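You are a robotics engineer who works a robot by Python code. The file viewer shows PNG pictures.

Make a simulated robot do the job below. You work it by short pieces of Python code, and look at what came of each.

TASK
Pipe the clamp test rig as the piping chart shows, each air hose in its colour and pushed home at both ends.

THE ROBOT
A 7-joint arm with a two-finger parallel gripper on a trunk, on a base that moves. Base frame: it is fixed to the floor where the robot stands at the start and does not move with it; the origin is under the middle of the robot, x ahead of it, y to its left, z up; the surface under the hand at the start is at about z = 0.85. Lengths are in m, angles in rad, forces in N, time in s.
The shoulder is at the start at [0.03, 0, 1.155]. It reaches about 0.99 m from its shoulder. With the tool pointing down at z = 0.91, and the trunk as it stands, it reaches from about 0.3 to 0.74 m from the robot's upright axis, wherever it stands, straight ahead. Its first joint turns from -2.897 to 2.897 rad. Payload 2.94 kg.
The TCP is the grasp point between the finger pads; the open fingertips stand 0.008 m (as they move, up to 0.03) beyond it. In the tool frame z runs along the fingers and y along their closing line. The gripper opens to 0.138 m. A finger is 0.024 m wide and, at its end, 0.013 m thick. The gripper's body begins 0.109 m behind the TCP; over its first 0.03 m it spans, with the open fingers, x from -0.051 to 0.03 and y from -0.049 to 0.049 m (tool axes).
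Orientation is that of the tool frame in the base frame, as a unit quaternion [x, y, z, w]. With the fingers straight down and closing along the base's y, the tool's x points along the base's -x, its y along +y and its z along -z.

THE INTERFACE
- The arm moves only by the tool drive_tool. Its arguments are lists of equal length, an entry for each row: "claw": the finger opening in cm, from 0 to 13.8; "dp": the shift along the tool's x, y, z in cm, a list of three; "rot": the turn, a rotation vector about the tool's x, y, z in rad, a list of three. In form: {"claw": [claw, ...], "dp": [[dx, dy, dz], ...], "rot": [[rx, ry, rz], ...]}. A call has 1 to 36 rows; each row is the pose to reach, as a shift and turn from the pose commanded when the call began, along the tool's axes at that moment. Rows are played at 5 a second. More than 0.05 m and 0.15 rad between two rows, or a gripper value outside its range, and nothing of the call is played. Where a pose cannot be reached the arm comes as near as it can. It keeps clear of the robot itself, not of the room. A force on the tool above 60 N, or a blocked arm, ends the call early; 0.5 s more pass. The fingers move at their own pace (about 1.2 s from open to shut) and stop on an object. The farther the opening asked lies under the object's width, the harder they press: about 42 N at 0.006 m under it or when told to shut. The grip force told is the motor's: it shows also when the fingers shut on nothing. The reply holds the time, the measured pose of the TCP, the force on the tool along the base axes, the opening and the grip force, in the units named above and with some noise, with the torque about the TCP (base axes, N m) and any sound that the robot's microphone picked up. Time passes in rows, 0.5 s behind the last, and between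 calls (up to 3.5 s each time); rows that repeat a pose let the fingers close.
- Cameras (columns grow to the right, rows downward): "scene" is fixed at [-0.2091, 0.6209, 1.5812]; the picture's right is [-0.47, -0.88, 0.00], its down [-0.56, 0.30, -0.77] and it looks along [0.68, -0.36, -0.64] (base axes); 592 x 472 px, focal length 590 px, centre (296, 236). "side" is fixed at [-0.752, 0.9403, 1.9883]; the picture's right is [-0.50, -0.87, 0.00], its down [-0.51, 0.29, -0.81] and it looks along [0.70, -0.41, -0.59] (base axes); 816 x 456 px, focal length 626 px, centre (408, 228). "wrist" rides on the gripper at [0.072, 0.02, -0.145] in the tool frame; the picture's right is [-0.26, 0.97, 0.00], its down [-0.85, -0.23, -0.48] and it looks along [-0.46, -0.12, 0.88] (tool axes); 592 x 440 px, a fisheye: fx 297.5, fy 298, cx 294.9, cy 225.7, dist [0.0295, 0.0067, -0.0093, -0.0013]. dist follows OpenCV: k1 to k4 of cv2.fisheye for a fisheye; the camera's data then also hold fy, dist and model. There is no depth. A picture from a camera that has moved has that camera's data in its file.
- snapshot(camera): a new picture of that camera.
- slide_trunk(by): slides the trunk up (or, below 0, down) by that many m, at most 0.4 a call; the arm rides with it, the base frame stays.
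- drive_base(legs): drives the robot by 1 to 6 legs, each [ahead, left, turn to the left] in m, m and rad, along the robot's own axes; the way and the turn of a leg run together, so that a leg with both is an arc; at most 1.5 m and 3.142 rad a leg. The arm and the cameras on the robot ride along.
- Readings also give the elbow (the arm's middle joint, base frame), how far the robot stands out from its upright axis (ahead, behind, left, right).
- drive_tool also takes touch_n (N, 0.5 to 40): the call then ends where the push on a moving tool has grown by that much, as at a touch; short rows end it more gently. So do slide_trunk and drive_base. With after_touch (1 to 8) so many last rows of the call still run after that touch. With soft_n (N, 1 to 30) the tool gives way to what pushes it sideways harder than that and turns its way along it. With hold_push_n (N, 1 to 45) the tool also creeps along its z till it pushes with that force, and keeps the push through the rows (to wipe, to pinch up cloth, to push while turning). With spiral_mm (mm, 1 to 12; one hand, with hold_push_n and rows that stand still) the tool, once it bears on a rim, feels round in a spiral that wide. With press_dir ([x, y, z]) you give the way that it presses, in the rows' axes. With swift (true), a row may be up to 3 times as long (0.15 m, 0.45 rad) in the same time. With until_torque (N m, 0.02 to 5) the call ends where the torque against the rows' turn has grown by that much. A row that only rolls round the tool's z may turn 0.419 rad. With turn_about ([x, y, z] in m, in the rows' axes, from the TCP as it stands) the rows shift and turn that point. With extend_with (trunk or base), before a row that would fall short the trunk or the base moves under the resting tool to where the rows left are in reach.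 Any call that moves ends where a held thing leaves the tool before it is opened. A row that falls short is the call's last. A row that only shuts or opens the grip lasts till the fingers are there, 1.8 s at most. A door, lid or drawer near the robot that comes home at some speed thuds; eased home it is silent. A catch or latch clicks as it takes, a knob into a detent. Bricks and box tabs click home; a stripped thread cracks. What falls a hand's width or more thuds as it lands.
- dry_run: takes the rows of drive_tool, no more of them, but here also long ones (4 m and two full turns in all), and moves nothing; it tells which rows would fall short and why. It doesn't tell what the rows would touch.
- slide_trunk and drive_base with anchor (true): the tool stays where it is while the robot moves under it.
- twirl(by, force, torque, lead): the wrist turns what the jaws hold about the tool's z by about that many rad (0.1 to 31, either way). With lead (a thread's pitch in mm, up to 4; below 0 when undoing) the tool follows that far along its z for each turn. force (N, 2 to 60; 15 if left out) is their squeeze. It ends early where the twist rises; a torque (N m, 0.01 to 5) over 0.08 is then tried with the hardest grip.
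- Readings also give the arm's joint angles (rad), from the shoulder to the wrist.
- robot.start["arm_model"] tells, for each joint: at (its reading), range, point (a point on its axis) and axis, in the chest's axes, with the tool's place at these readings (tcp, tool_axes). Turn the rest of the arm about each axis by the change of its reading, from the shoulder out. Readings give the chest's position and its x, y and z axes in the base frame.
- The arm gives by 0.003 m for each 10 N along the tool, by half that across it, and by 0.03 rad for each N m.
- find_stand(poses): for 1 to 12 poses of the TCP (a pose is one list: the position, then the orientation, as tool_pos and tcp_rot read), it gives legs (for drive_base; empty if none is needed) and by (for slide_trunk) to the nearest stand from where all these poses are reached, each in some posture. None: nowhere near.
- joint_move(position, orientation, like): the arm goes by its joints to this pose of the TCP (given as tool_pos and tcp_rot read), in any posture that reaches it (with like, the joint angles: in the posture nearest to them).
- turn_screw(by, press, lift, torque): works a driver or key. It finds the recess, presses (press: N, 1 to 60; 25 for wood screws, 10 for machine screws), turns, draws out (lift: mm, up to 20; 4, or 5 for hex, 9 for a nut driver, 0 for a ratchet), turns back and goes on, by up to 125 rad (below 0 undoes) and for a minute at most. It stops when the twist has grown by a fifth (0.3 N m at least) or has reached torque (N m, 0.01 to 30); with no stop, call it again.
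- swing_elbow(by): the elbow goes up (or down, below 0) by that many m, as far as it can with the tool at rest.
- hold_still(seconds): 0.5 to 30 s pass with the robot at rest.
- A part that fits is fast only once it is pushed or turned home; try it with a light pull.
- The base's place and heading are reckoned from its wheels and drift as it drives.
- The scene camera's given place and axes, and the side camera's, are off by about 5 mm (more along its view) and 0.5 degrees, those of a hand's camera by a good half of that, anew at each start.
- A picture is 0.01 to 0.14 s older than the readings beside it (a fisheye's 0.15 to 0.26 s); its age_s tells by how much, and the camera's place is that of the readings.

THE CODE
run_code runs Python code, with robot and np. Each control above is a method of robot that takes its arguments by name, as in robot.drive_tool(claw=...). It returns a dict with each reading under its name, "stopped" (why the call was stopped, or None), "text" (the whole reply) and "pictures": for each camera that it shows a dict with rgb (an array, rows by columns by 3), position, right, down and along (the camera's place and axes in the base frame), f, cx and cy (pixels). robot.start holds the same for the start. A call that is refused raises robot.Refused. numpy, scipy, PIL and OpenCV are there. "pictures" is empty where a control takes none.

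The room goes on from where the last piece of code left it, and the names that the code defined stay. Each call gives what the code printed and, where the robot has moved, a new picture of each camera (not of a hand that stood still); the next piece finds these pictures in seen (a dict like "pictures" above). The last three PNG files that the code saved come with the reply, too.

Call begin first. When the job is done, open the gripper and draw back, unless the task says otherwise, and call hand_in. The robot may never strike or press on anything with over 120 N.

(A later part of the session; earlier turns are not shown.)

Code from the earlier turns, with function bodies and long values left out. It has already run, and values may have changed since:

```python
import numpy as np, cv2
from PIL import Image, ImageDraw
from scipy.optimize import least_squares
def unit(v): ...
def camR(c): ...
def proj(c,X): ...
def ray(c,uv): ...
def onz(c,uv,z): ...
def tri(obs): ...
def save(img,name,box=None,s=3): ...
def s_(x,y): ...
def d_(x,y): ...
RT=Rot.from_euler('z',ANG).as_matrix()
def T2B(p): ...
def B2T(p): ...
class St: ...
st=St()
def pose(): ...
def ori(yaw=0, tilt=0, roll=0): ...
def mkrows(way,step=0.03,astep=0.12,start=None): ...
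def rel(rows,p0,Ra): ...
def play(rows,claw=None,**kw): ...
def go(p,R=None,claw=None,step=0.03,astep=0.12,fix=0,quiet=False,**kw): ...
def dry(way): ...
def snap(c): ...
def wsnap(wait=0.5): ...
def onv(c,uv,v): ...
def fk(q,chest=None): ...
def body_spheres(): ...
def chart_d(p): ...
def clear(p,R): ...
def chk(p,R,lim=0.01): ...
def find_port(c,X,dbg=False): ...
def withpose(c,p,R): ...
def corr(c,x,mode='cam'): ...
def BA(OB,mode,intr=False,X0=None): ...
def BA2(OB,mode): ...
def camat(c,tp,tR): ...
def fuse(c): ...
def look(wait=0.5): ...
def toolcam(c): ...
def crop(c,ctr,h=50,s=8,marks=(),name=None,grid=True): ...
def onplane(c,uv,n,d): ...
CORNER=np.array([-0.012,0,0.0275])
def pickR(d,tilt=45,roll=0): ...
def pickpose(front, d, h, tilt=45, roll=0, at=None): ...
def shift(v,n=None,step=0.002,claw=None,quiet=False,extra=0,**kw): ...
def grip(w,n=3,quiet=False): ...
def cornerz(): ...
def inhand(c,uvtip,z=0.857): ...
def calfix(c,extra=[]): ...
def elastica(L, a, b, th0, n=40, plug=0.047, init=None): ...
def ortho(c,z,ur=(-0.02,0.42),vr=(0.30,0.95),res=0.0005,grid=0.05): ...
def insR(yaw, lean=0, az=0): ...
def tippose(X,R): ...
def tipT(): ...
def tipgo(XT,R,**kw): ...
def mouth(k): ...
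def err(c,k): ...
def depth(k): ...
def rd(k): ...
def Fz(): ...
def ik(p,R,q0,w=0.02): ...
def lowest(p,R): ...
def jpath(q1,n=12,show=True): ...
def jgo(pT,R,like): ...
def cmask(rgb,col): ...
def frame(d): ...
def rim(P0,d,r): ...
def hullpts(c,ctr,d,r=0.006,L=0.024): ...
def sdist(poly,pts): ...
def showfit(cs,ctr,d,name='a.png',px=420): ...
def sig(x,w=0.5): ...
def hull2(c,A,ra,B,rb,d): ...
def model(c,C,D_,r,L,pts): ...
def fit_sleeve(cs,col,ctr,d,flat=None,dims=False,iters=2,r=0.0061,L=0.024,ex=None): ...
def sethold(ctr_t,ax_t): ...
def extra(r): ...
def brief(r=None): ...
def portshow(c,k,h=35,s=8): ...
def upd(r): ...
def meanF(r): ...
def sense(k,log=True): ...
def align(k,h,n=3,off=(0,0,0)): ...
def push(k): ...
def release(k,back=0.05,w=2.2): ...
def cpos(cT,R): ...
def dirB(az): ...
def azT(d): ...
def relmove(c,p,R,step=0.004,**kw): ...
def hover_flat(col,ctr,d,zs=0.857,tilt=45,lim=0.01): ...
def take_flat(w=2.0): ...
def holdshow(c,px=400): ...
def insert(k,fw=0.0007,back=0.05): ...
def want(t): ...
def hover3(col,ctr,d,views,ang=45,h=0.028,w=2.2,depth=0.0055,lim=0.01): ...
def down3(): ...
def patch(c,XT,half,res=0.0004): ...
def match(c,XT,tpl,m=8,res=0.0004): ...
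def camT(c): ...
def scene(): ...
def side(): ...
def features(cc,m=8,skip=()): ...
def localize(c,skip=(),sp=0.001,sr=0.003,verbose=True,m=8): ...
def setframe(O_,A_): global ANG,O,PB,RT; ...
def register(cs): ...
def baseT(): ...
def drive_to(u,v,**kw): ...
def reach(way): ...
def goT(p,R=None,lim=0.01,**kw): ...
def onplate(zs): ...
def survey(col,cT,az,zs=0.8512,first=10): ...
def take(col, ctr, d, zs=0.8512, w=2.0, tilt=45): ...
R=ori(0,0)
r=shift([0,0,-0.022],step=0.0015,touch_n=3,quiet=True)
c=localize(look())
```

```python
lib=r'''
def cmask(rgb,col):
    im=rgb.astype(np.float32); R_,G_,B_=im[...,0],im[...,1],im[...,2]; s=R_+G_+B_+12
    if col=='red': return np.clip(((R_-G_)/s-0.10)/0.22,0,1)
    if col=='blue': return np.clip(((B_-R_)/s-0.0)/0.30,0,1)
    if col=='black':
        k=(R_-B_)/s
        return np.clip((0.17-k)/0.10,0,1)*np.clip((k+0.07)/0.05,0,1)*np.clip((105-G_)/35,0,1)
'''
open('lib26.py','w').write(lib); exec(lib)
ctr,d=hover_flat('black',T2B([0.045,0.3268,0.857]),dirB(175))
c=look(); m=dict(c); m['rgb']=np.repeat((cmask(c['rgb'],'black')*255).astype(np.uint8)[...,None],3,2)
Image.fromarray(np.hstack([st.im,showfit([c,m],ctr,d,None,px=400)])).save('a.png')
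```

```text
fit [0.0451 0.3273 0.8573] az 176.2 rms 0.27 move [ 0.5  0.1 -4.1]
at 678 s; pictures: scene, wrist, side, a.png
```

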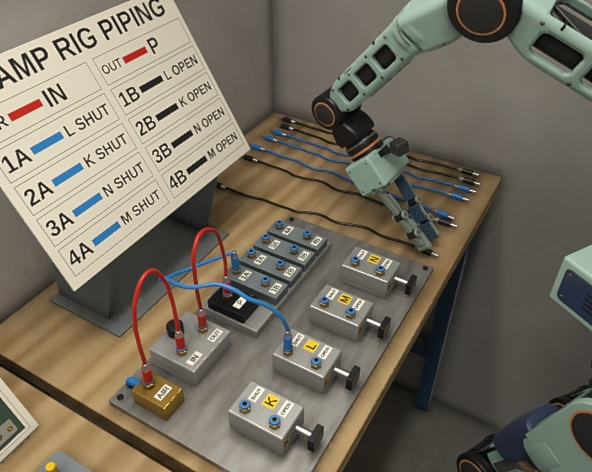

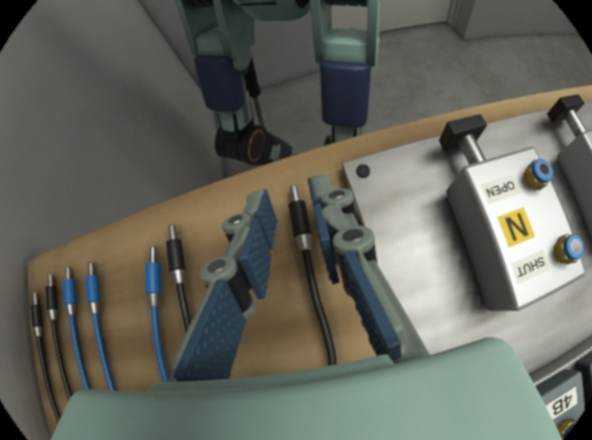

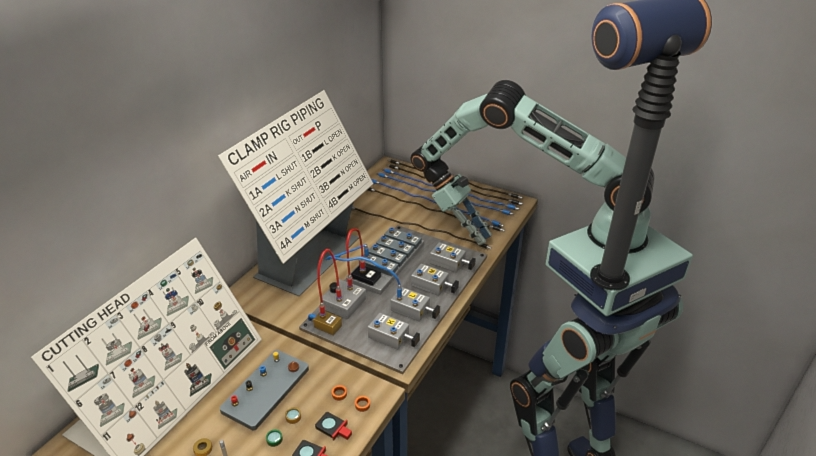

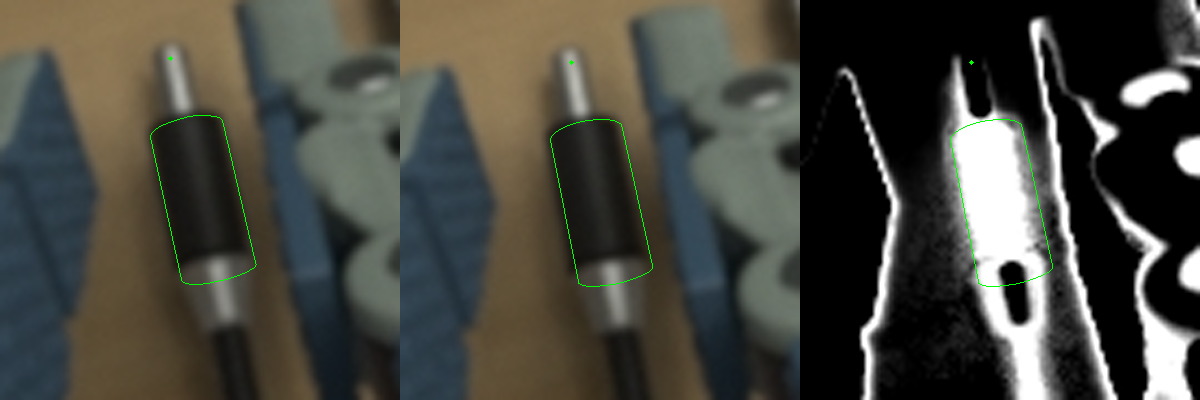

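```python
ok=take_flat(); print(ok)
if ok:
    p0=B2T(pose()[0])
    goT(p0+[0,-0.003,0.05],ori(0,-35),step=0.012,astep=0.06,quiet=True)
    goT([0.07,0.30,1.10],ori(0,-5),step=0.015,astep=0.06,quiet=True)
    tipgo([0.07,0.31,1.215],insR(-10,35,-10),step=0.012,astep=0.05)
    tipgo([0.09,0.40,1.215],insR(-30,30,-60),step=0.006,astep=0.03)
    c=look(7); sc=scene(); print(B2T(st.r['elbow']))
    X=T2B(tipT()+[0.085,-0.12,-0.326])
    Image.fromarray(np.hstack([crop(c,proj(c,X),40,6,[proj(c,X)]),crop(sc,proj(sc,X),30,8,[proj(sc,X)])])).save('b.png')
```

```text
touch True corner over surface 1.1 mm
in tool [-0.0054 -0.0006  0.0253] [0.702  0.1261 0.7009] rms 0.30
t 684.2 T [0.057 0.326 0.88 ] zT [-0.7   0.05 -0.71] F [ 1.7 -0.1 -0.1] w 0.0129 g 41.7 q [-0.65  1.1  -0.28  1.42  0.21  1.45 -0.17] 
True
t 693.9 T [0.075 0.309 1.26 ] zT [ 0.17 -0.03 -0.98] F [-0.1 -0.5 -0.8] w 0.0129 g 41.5 q [-1.85  0.66 -2.01  1.83  0.69  1.48 -0.61] 
t 697.9 T [0.083 0.39  1.26 ] zT [ 0.4   0.02 -0.92] F [0.5 0.3 1.1] w 0.0129 g 41.7 q [-1.85  1.1  -2.28  2.01  1.16  1.7  -0.32] 
[-0.2111  0.6483  1.3719]
at 705 s; pictures: scene, wrist, side, a.png, b.png
```

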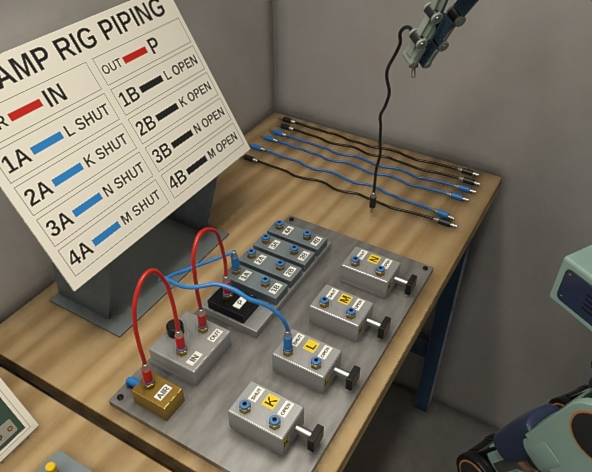

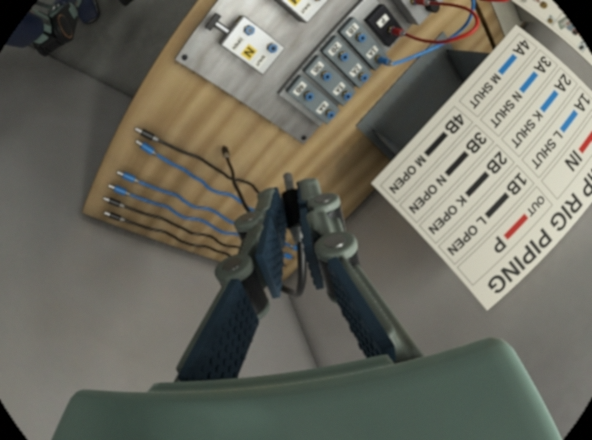

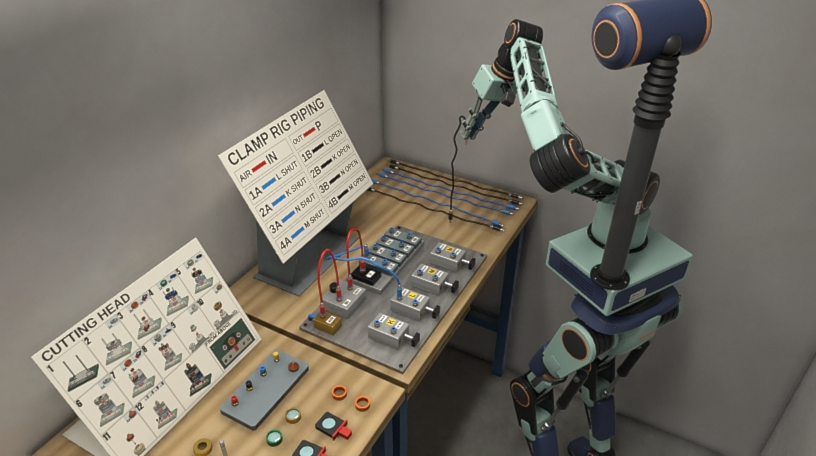

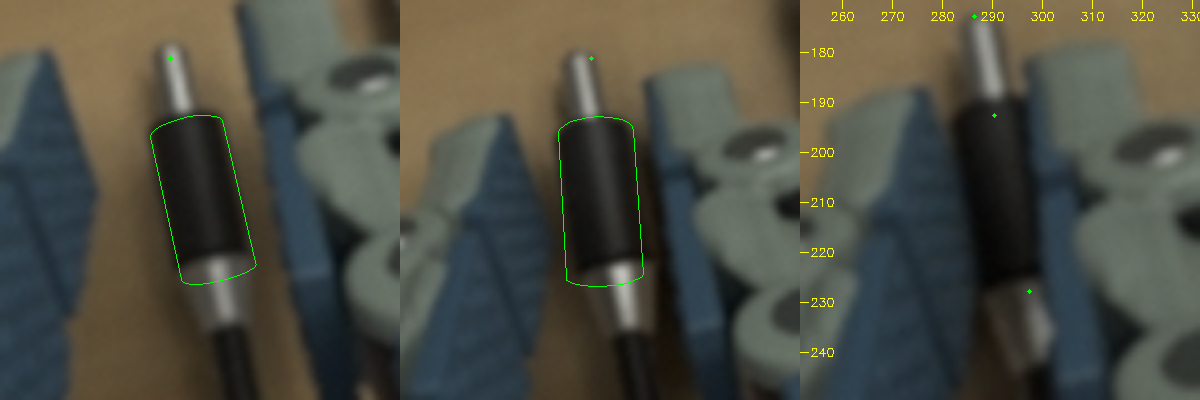

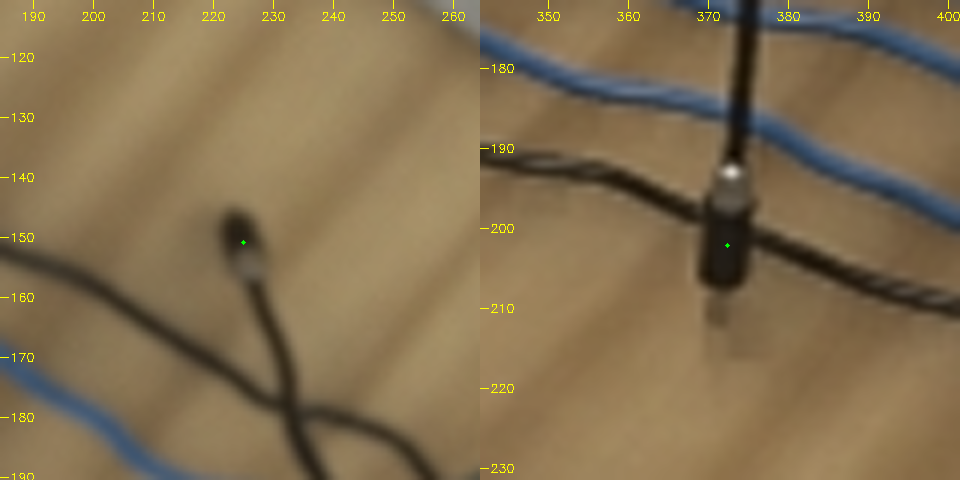

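```python
lib=r'''
def elbow_up(by=0.25):
    r=upd(robot.swing_elbow(by=by)); print('elbow',B2T(r['elbow']).round(2),np.round(r['joint angles'],2),extra(r) or '')
'''
open('lib27.py','w').write(lib); exec(lib)
elbow_up()
R=insR(-30,30,-60)
tipgo([0.115,0.40,1.215],R,step=0.003,quiet=True); upd(robot.hold_still(seconds=4))
tipgo([0.115,0.40,1.195],R,step=0.004,quiet=True)
tipgo([0.11,0.53,1.10],insR(-25,25,-70),step=0.008,astep=0.04); elbow_up()
tipgo([0.085,0.64,0.99],insR(-15,12,-70),step=0.008,astep=0.04)
tipgo(B2T(mouth('Lo'))+[0,0,0.02],insR(-10),step=0.006,astep=0.04)
c=localize(look(1)); print(B2T(st.r['elbow']))
Image.fromarray(np.hstack([holdshow(st.cg,400),holdshow(c,400)])).save('b.png')
```

```text
elbow [-0.21  0.65  1.37] [-1.85  1.1  -2.28  2.01  1.16  1.7  -0.32] ['out of reach, approached as far as the arm can: row 1']
Traceback (most recent call last):
  File "code88", line 11, in <module>
    tipgo([0.11,0.53,1.10],insR(-25,25,-70),step=0.008,astep=0.04); elbow_up()
    ~~~~~^^^^^^^^^^^^^^^^^^^^^^^^^^^^^^^^^^^^^^^^^^^^^^^^^^^^^^^^^
Exception: would fall short: row 1 (row 1: the arm would meet the robot's body; short by 0.01 m and 0.017 rad; the last pose is in reach with the trunk moved by -0.05 m; with extend_with the robot looks for a place from which the rows are in reach)
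at 714 s; pictures: scene, wrist, side
```

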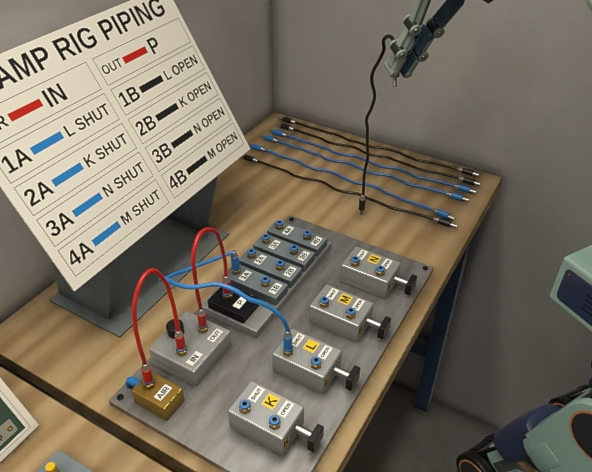

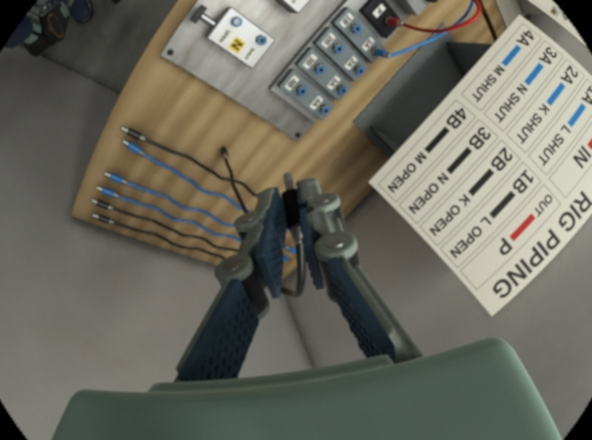

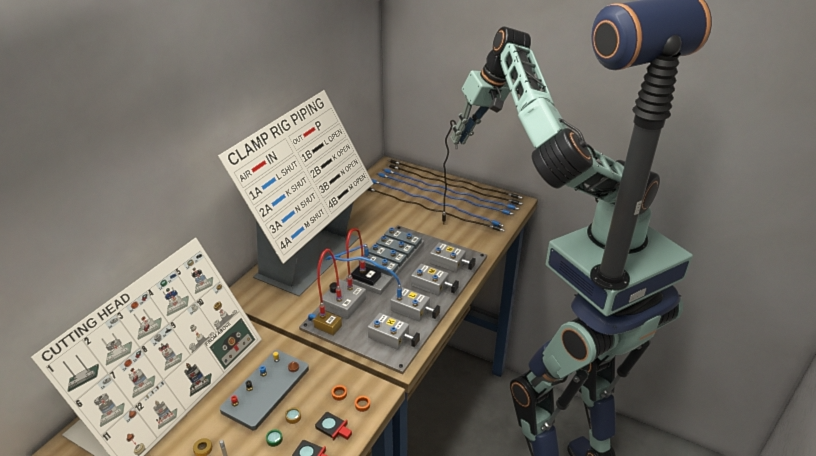

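```python
tipgo([0.18,0.49,1.10],insR(-20,28,-70),step=0.008,astep=0.04); elbow_up(0.3)
print(reach([tippose(T2B([0.12,0.56,1.06]),insR(-20,20,-70)),tippose(T2B([0.085,0.64,0.99]),insR(-15,12,-70)),tippose(mouth('Lo')-[0,0,0.02],insR(-10))]))
```

```text
t 721.6 T [0.166 0.479 1.143] zT [ 0.54  0.13 -0.84] F [-0.7  0.6  0.2] w 0.0129 g 42.2 q [-1.86  1.46 -2.05  2.16  1.73  1.63 -0.33] 
elbow [-0.2   0.69  1.25] [-1.86  1.46 -2.05  2.16  1.73  1.63 -0.33] ['out of reach, approached as far as the arm can: row 1']
would fall short: row 1, 2, 3 (row 1: the arm would meet the robot's body; short by 0.034 m and 0.052 rad; another posture of the arm reaches the last pose; with extend_with the robot looks for a place from which the rows are in reach)
at 722 s; pictures: scene, wrist, side
```

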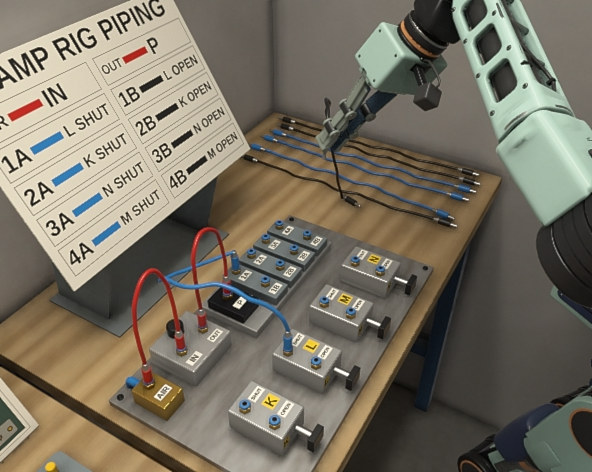

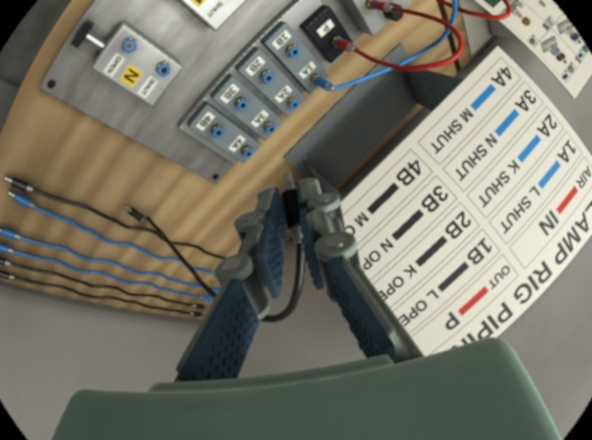

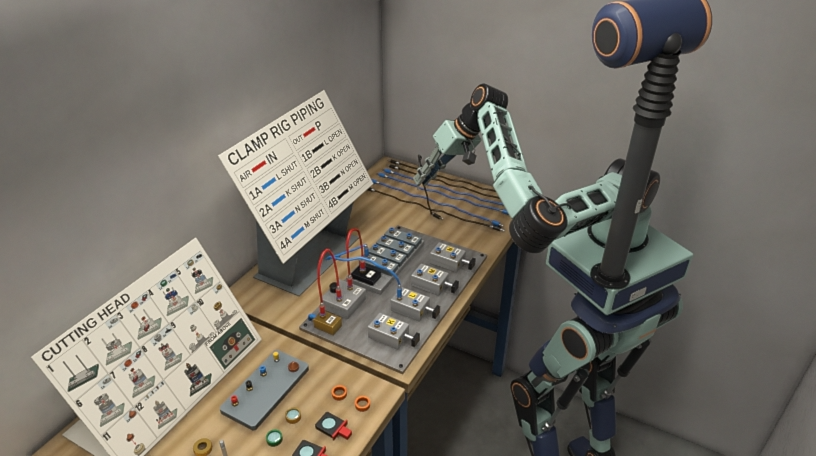

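```python
r=upd(robot.drive_base(legs=[[0,0,0.5]],anchor=True)); brief(r); print(baseT(),B2T(r['elbow']))
elbow_up(0.3)
c=look(1); register([c]); localize(c); print(baseT(),tipT())
```

```text
t 730.0 T [0.167 0.478 1.143] zT [ 0.54  0.12 -0.84] F [ 0.  -0.4 -1. ] w 0.0129 g 41.6 q [-1.38  1.36 -2.02  2.17  1.66  1.55 -0.39] 
(array([-0.3468,  0.3722]), np.float64(-2.419908270633284)) [-0.2003  0.7006  1.2749]
elbow [-0.29  0.43  1.54] [-1.69  0.16 -1.51  2.17  0.47  0.41  0.3 ] ['out of reach, approached as far as the arm can: row 1']
reg 6 [ 0.3 -1.2 -1.2  0. ] med 0.08
reg 16 [ 0. -0. -0. -0.] med 0.10
reg 16 [ 0.  0.  0. -0.] med 0.11
loc [-0.5 -0.2 -0. ] [ 0.7 -1.8  0.3] 16 median err 0.16
(array([-0.3461,  0.3728]), np.float64(-2.3516067078120333)) [0.1806 0.4914 1.1013]
at 734 s; pictures: scene, wrist, side
```

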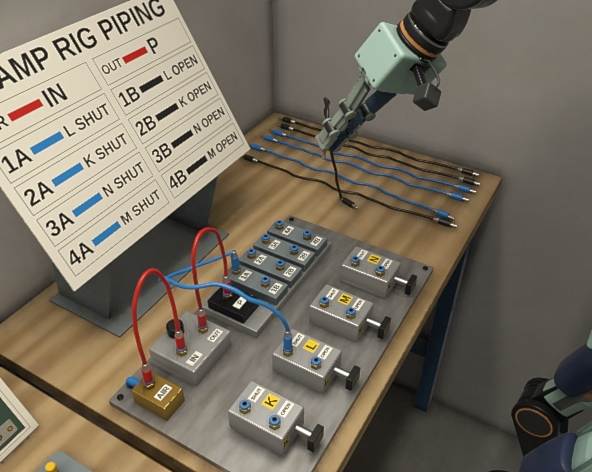

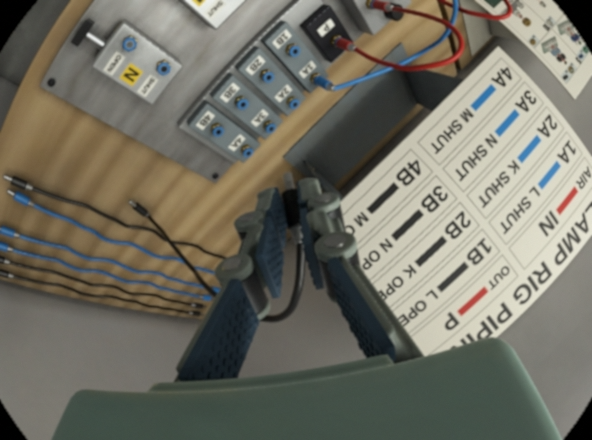

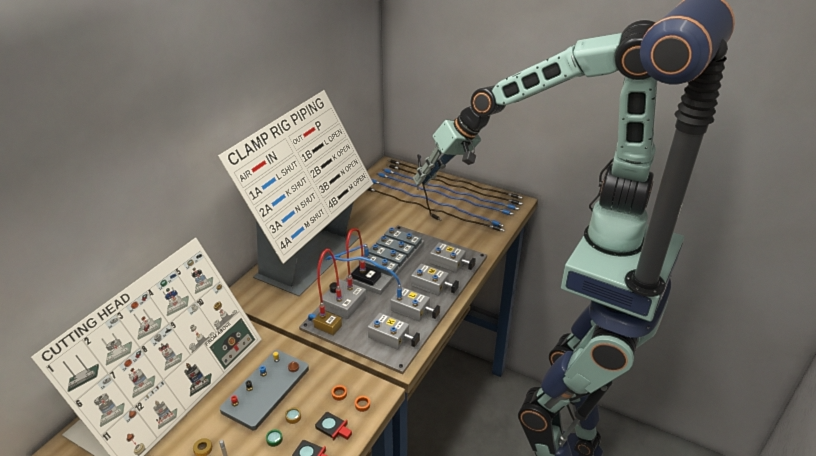

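```python
print(reach([tippose(T2B([0.13,0.57,1.04]),insR(-20,20,-70)),tippose(T2B([0.085,0.64,0.99]),insR(-15,12,-70)),tippose(mouth('Lo')-[0,0,0.02],insR(-10))]))
tipgo([0.13,0.57,1.04],insR(-20,20,-70),step=0.008,astep=0.04); print(B2T(st.r['elbow']))
tipgo([0.085,0.64,0.99],insR(-15,12,-70),step=0.008,astep=0.04); print(B2T(st.r['elbow']))
tipgo(B2T(mouth('Lo'))+[0,0,0.02],insR(-10),step=0.006,astep=0.04)
c=localize(look(1)); print(B2T(st.r['elbow']))
Image.fromarray(np.hstack([holdshow(st.cg,400),holdshow(c,400)])).save('b.png')
```

```text
every row is in reach
t 741.8 T [0.114 0.563 1.083] zT [ 0.58  0.01 -0.82] F [-0.4  0.5 -0.2] w 0.0129 g 41.5 q [-1.42  0.15 -0.81  2.3  -0.79  0.3   1.77] 
[-0.2749  0.4374  1.5387]
t 744.8 T [0.067 0.639 1.033] zT [ 0.63 -0.04 -0.78] F [ 0.2 -1.   0.1] w 0.0129 g 41.6 q [-1.57  0.36 -0.67  2.29 -1.13  0.37  2.3 ] 
[-0.2856  0.5199  1.5152]
t 748.0 T [0.057 0.695 0.975] zT [ 0.69 -0.12 -0.71] F [ 0.6  0.4 -0.5] w 0.0129 g 41.6 q [-1.64  0.66 -0.58  2.13 -1.12  0.46  2.35] 
loc [-1.6 -0.8 -0.4] [ 2.1 -0.6  1.4] 5 median err 0.20
[-0.3003  0.6118  1.4555]
at 749 s; pictures: scene, wrist, side, b.png
```

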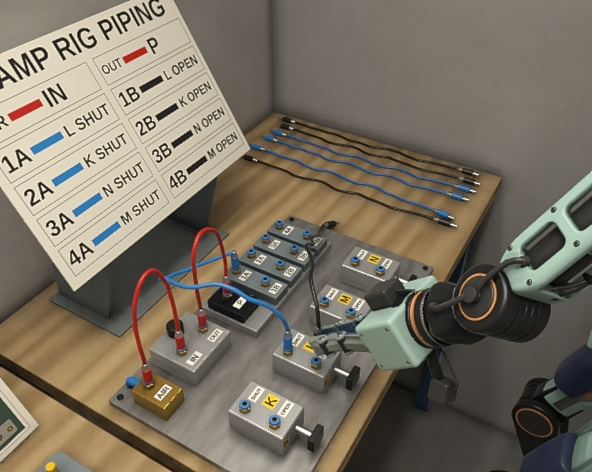

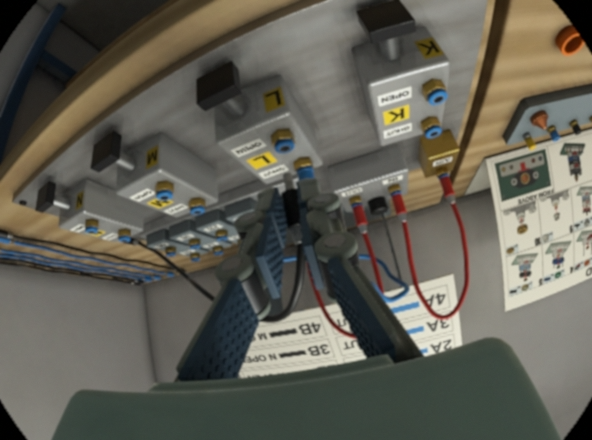

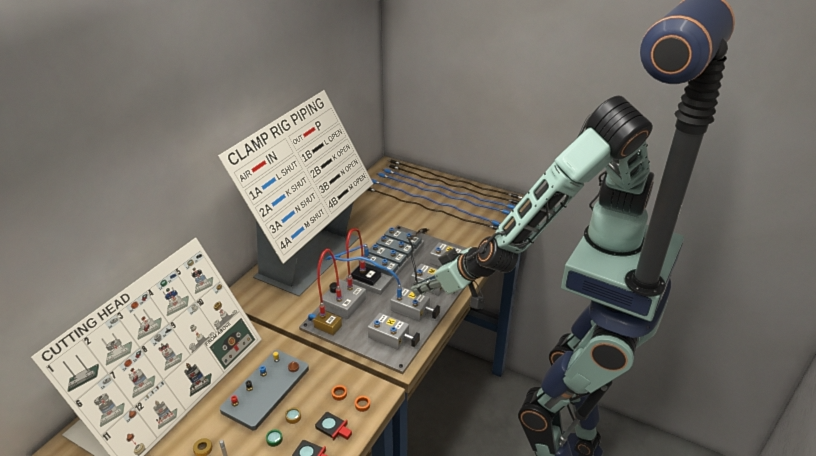

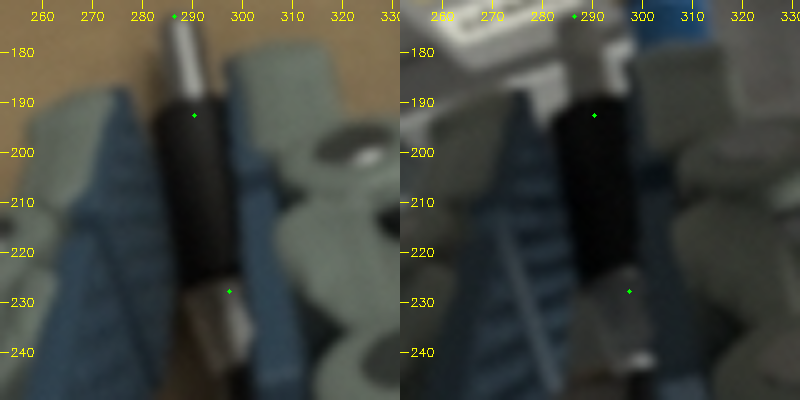

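```python
insert('Lo',fw=0.0)
```

```text
align [-2.1 -1.8 14.3] axis [-0.005  0.005 -1.   ] ['Ns', 'Ms', 'Ko', 'lIN', 's1']
align [ 0.4 -0.4  0. ] axis [-0.005  0.005 -1.   ] ['Ms', 'Ko', 's1']
  d(1.4 0.6 -0.7) F(-0.4 0.3 0.2);  d(1.1 0.7 -1.0) F(0.0 0.6 1.9);  d(0.0 1.1 -2.2) F(-2.6 -0.4 7.1);  d(0.2 0.8 -4.5) F(-0.7 0.4 2.5);  d(0.7 0.7 -5.4) F(-0.3 0.1 4.5);  d(0.0 0.4 -8.4) F(0.1 0.2 3.9);  d(0.4 0.8 -8.9) F(-0.2 0.7 7.2);  d(0.3 0.5 -9.5) F(-2.0 -0.2 9.4);  d(0.1 1.7 -10.1) F(-0.6 0.2 13.3);  d(0.4 0.6 -11.2) F(-0.8 0.2 15.8);   SOUND 769.0 heard: snap
  d(0.1 1.5 -14.3) F(-0.2 0.0 11.4);  d(0.1 1.2 -14.6) F(-0.7 0.8 16.6);  d(0.3 1.0 -14.2) F(-1.6 0.4 20.8);  d(0.7 0.3 -14.9) F(-1.6 0.8 25.2);
snapped True depth -14.9
  d(0.6 1.4 -14.8) F(0.1 0.4 -3.5);
pull -3.45 depth -14.8 OK
t 779.2 T [0.022 0.702 0.976] zT [ 0.69 -0.12 -0.71] F [ 0.5 -0.2 -0.3] w 0.0223 g 0.0 q [-1.71  0.64 -0.56  2.16 -1.07  0.52  2.38]
at 780 s; pictures: scene, wrist, side, a.png
```

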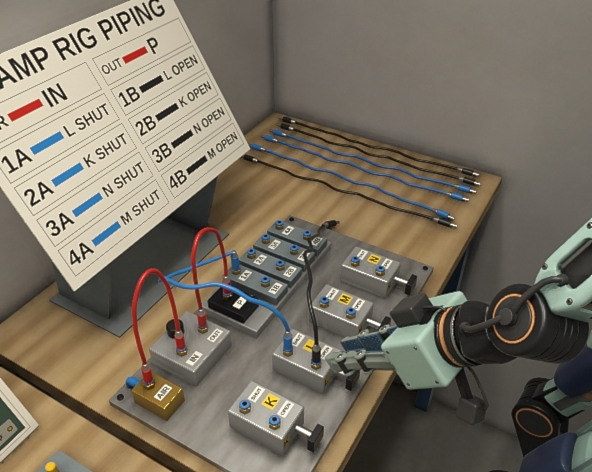

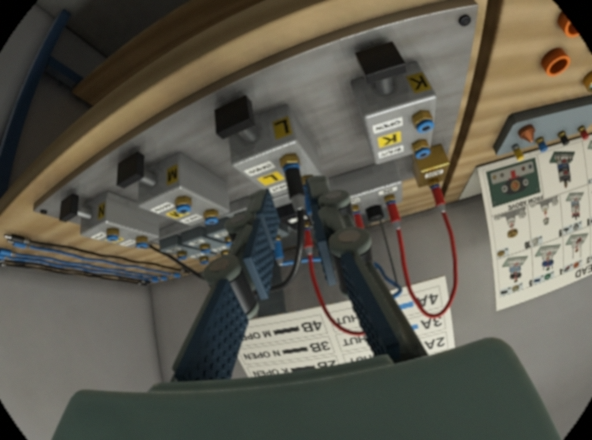

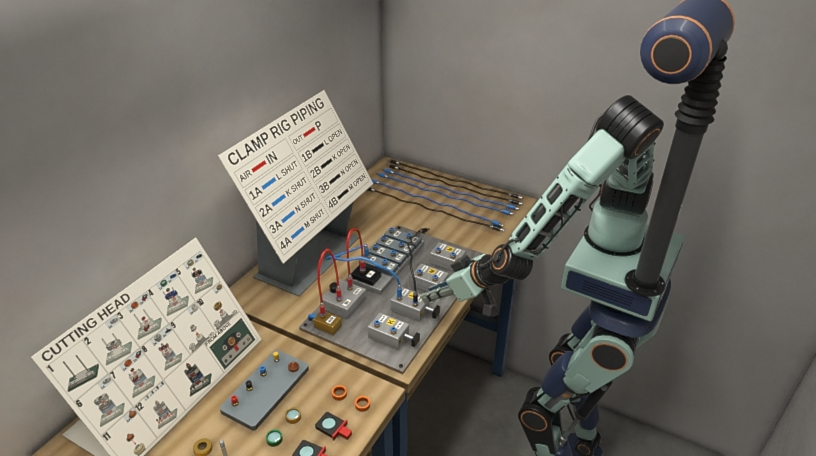

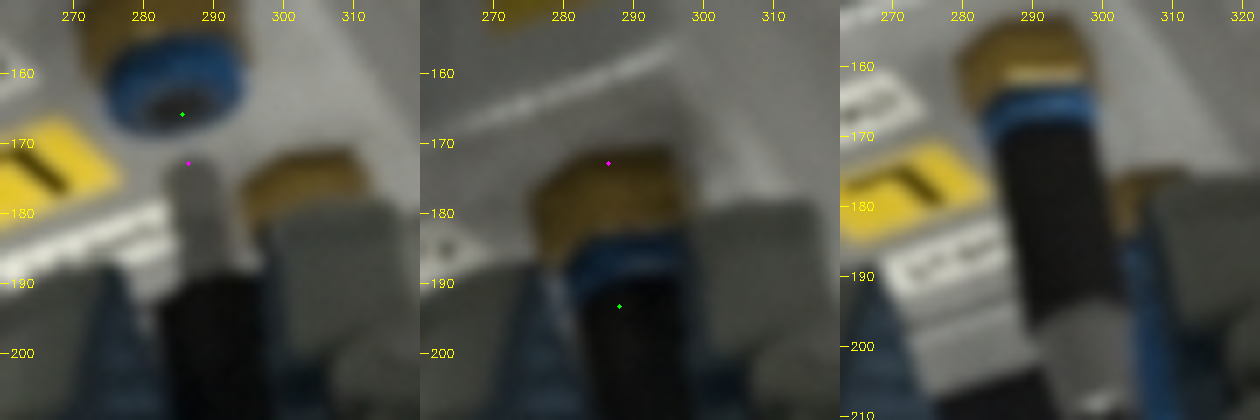

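```python
goT([0.03,0.69,1.08],ori(-10,25),step=0.015,astep=0.08)
goT([0.12,0.50,1.10],ori(20,0),step=0.02,astep=0.08)
goT([0.215,0.36,1.0],ori(90,-15),step=0.02,astep=0.1,claw=3.5)
c=localize(look()); sc=scene(); print(B2T(st.r['elbow']))
Image.fromarray(ortho(c,0.860,ur=(0.12,0.32),vr=(0.26,0.48),res=0.0003,grid=0.02)).save('a.png')
```

```text
t 781.8 T [0.028 0.69  1.08 ] zT [ 0.42 -0.08 -0.91] F [ 0.5 -0.5  0. ] w 0.0223 g 0.6 q [-1.28  0.26 -0.29  2.02 -0.49  0.74  1.48] 
t 784.4 T [0.122 0.501 1.099] zT [-0.  0. -1.] F [0.2 0.8 0.2] w 0.0223 g 0.1 q [-0.54  0.31 -0.25  1.81  0.09  1.03 -0.13] 
t 787.4 T [0.216 0.359 1.001] zT [ 0.   -0.25 -0.97] F [ 0.6 -0.9  0.5] w 0.035 g 0.1 q [-0.25  0.63 -0.13  1.62 -0.23  0.92 -1.33] 
loc [-0.2  0.4 -2.1] [-0.5  1.2 -2. ] 8 median err 0.20
[-0.08    0.4118  1.4588]
at 788 s; pictures: scene, wrist, side, a.png
```

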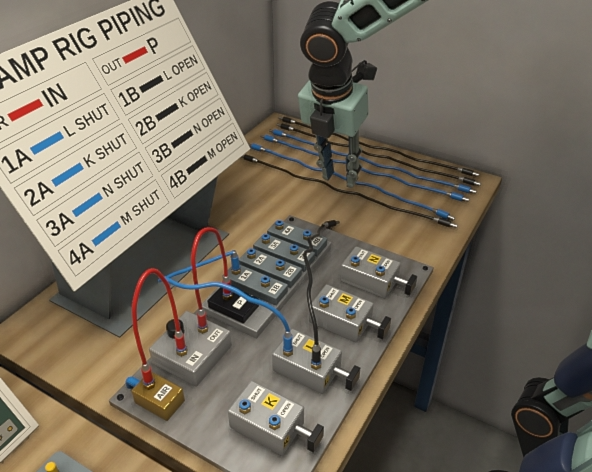

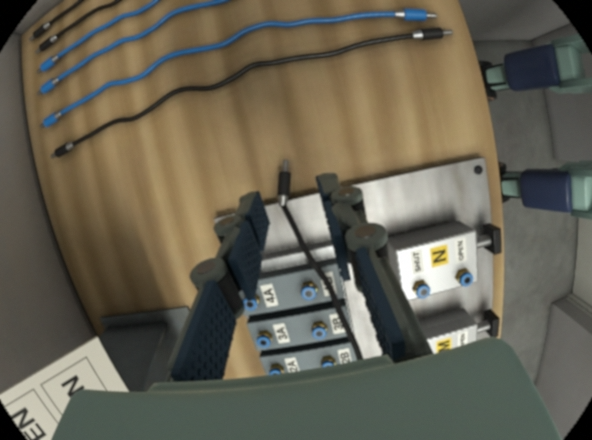

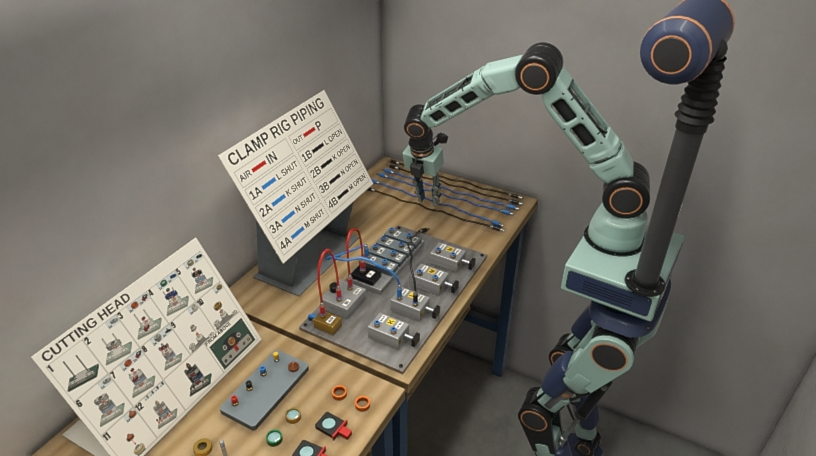

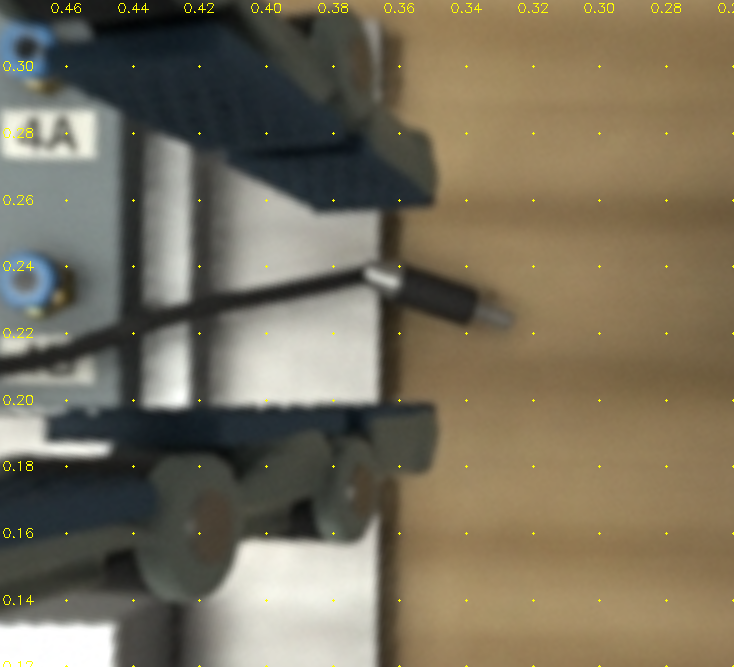

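```python
ctr=T2B([0.231,0.349,0.862]); d=unit(dirB(-107)-[0,0,0.3])
p,R=pickpose(ctr+d*0.012,d,0.035,15)
goT(B2T(p+R[:,1]*0.004),R,claw=3.0,step=0.015,astep=0.08,quiet=True); ca=localize(look())
p,R=pickpose(ctr+d*0.012,d,0.03,55)
goT(B2T(p+R[:,1]*0.002),R,step=0.015,astep=0.08,quiet=True); cb=localize(look())
ctr,d,_,_,e=fit_sleeve([ca,cb],'black',ctr,d,iters=3)
print('free fit',B2T(ctr),'az %.1f elev %.1f rms %.2f'%(azT(d),np.degrees(np.arcsin(-d[2])),e))
ctr,d,_,_,e=fit_sleeve([ca,cb],'black',ctr,d,iters=2,ex=onplate(0.8512))
print('on surface',B2T(ctr),'az %.1f elev %.1f rms %.2f'%(azT(d),np.degrees(np.arcsin(-d[2])),e))
Image.fromarray(np.hstack([crop(c,proj(c,ctr),40,9,[proj(c,ctr+d*s) for s in(0.026,0.012,-0.012,-0.022)]) for c in (ca,cb)])).save('a.png')
```

```text
loc [-0.2  0.1 -1.3] [-0.6 -0.  -1.7] 8 median err 0.34
loc [ 0.3 -0.4 -0.5] [-1.6  0.8 -1. ] 3 median err 0.48
free fit [0.2311 0.3499 0.8606] az -107.6 elev 6.9 rms 0.30
on surface [0.2313 0.3502 0.8596] az -107.4 elev 8.6 rms 0.31
at 793 s; pictures: scene, wrist, side, a.png
```

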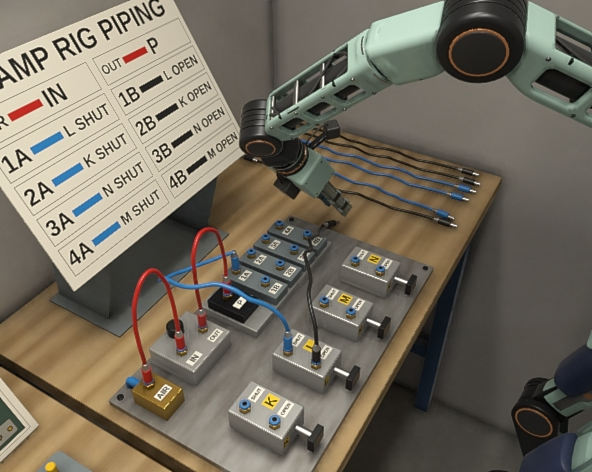

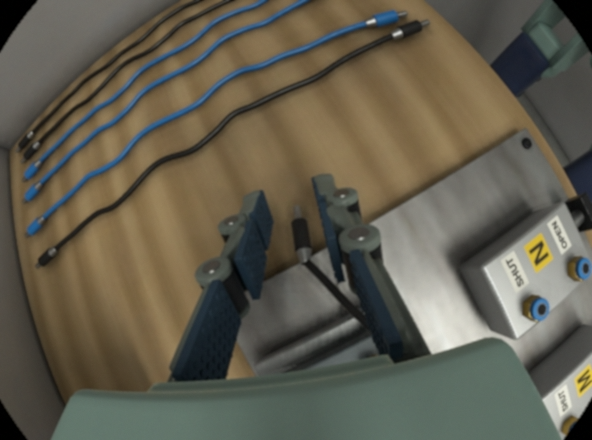

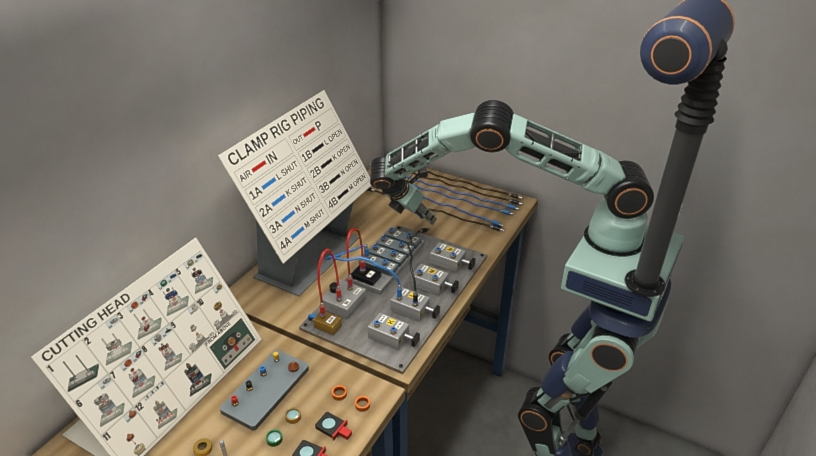

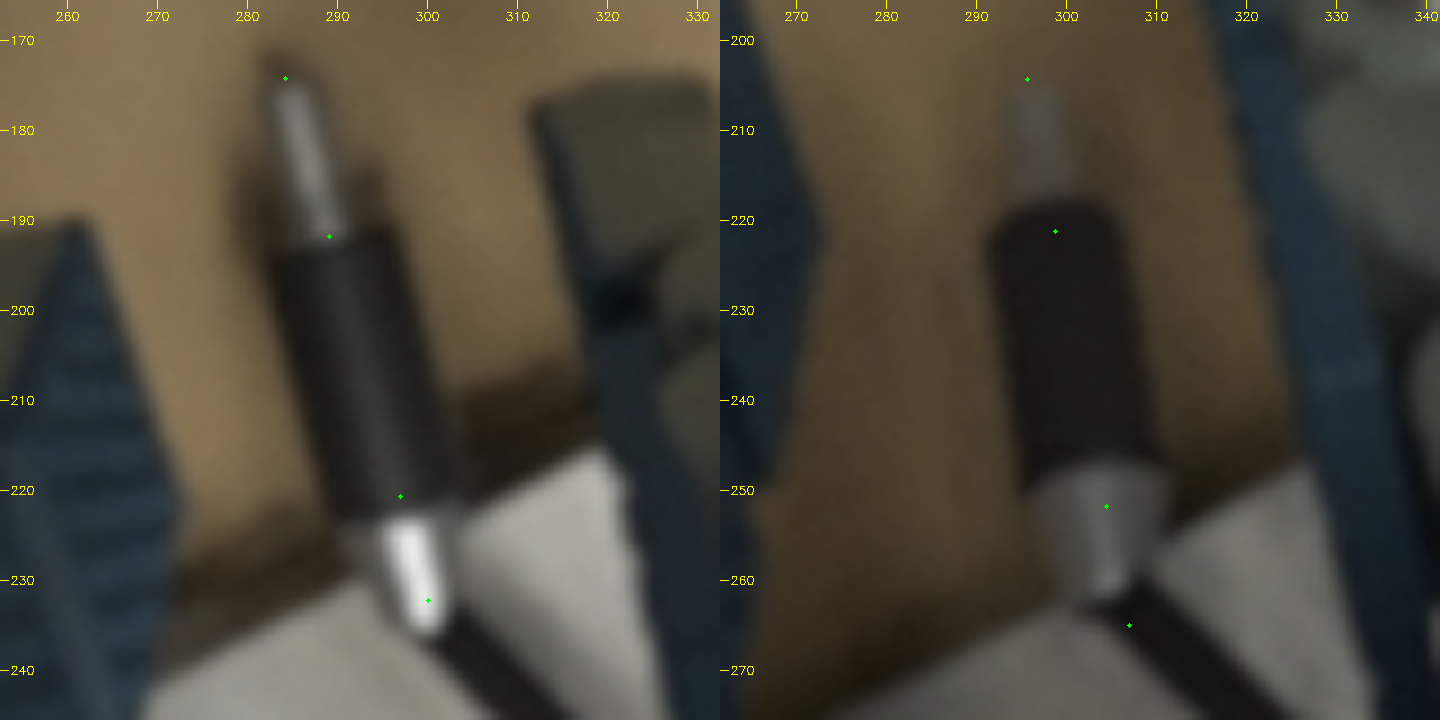

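```python
lib=r'''
def keyp(c,C,D_):
    out=[]
    for s,r in((0.012,0.0061),(-0.012,0.0061),(-0.022,0.0036)):
        X=C+D_*s; v=c['position']-X; n=unit(v-(v@D_)*D_); out.append(proj(c,X+n*r))
    return np.array(out)
def fit_keys(obs,ctr,d,zs=None):
    a,b=frame(d)
    def unp(x): return ctr+x[:3]*1e-3,unit(d+(a*x[3]+b*x[4])*0.05)
    def res(x):
        C,D_=unp(x); o=[((keyp(c,C,D_)-np.array(k))/np.array([[0.4],[0.4],[0.8]])).ravel() for c,k in obs]
        if zs is not None: o.append(onplate(zs)(C,D_))
        return np.concatenate(o)
    s=least_squares(res,np.zeros(5),diff_step=1e-3); C,D_=unp(s.x)
    print('keys',B2T(C),'az %.1f elev %.1f'%(azT(D_),np.degrees(np.arcsin(-D_[2]))),s.fun.round(1))
    return C,D_
'''
open('lib28.py','w').write(lib); exec(lib)
obs=[(ca,[(289,192.3),(296.7,223.2),(300,236.3)]),(cb,[(298.3,217.7),(303.3,246.8),(305,261.5)])]
fit_keys(obs,ctr,d); ctr,d=fit_keys(obs,ctr,d,0.8512)
```

```text
keys [0.2314 0.3499 0.861 ] az -107.4 elev 19.6 [ 0.4 -0.3  0.7  0.5 -0.  -1.  -0.1  0.2 -1.   0.2  0.2 -0.3]
keys [0.2312 0.3496 0.8614] az -107.7 elev 17.0 [ 0.5  0.3  0.8  0.8 -0.  -1.2 -0.4 -1.2 -1.   0.6  0.3  0.  -0.9]
at 793 s; pictures: none, as the robot has not moved
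```

```python
lib=r'''
def keyshow(c,ctr,d,px=450):
    return crop(c,proj(c,ctr),45,px/90,list(keyp(c,ctr,d))+[(proj(c,ctr+d*0.026),(255,0,255))])
def down_keys(ctr,d,w=2.1,depth=0.006,h=0.025,tilt=45,at=None):
    p,R=pickpose(ctr+d*0.012,d,-depth,tilt,at=at)
    goT(B2T(p-R[:,2]*h),R,step=0.01,astep=0.06,claw=w,quiet=True)
    c=localize(look(),verbose=False); i0=keyshow(c,ctr,d)
    relmove(c,p-R[:,2]*(h-0.003),R)
    r=shift(R[:,2]*(h-0.003),step=0.002,touch_n=3)
    c=localize(look()); st.cd=c
    print('in tool',c['tR'].T@(ctr-c['tp']),c['tR'].T@d,'corner',B2T(c['tp']+c['tR']@CORNER))
    Image.fromarray(np.hstack([i0,keyshow(c,ctr,d)])).save('a.png')
    return c
'''
open('lib29.py','w').write(lib); exec(lib)
c=down_keys(ctr,d)
```

```text
t 797.3 T [0.234 0.356 0.887] zT [-0.14 -0.45 -0.88] F [-0.4 -0.2  0. ] w 0.0212 g 0.1 q [-0.4   1.03 -0.27  1.34 -0.22  1.04 -0.95] 
loc [-0.6 -0.3 -1. ] [-1.9  0.6 -0.5] 3 median err 0.63
in tool [-0.0058 -0.0005  0.0241] [0.7084 0.0023 0.7059] corner [0.2319 0.3535 0.8555]
at 798 s; pictures: scene, wrist, side, a.png
```

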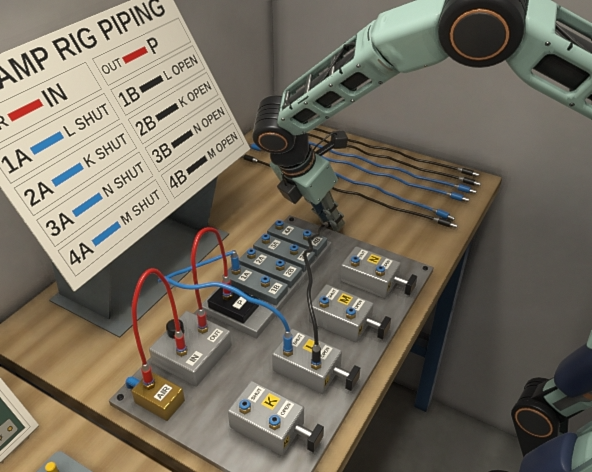

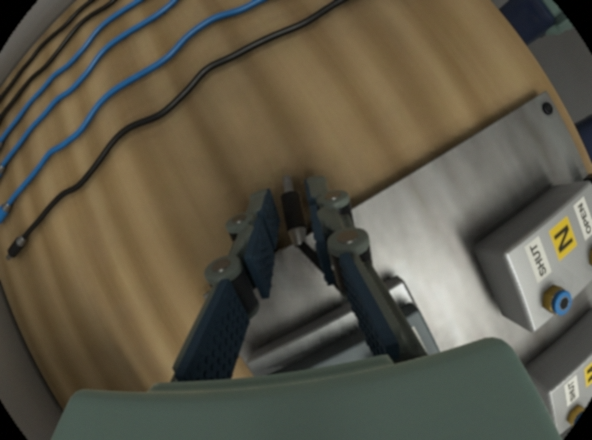

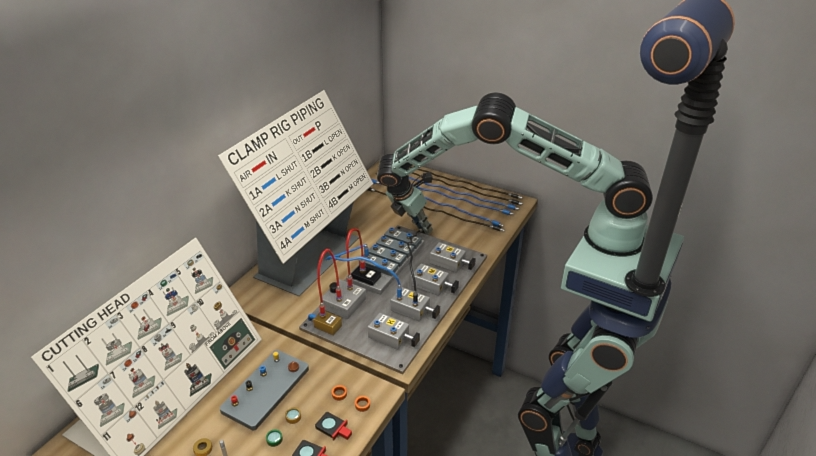

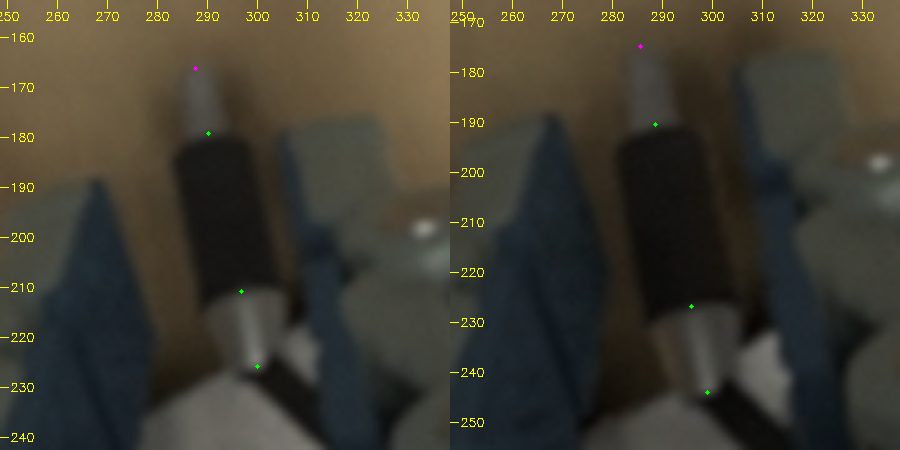

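```python
grip(0,4); sethold(c['tR'].T@(ctr-c['tp']),c['tR'].T@d); st.cg=look()
goT([0.23,0.365,0.93],ori(74,-20),step=0.008,astep=0.05,quiet=True)
goT([0.22,0.41,1.01],ori(80,8),step=0.01,astep=0.05,quiet=True)
tipgo([0.22,0.50,0.98],insR(82,8,110),step=0.01,astep=0.05)
tipgo(B2T(mouth('1B'))+[0,0,0.02],insR(82),step=0.008,astep=0.04)
c=localize(look(1)); print(B2T(st.r['elbow']))
Image.fromarray(np.hstack([holdshow(st.cg,400),holdshow(c,400)])).save('b.png')
```

```text
t 799.2 T [0.234 0.356 0.887] zT [-0.14 -0.45 -0.88] F [-1.1 -0.8 -0.2] w 0.0133 g 41.5 q [-0.4   1.03 -0.27  1.34 -0.22  1.04 -0.95] 
t 806.8 T [0.216 0.483 1.022] zT [ 0.14  0.61 -0.78] F [-0.4 -1.   0.2] w 0.0133 g 41.9 q [ 0.36  0.63  0.4   1.79  0.64  0.77 -2.02] 
t 809.8 T [0.226 0.566 0.971] zT [ 0.1  0.7 -0.7] F [ 0.5 -0.5  0.3] w 0.0133 g 41.8 q [ 0.29  0.83  0.47  1.73  0.75  0.68 -2.05] 
loc [-0.4 -1.8  0.1] [1.3 0.1 0.3] 10 median err 0.23
[-0.04    0.2877  1.4076]
at 811 s; pictures: scene, wrist, side, b.png
```

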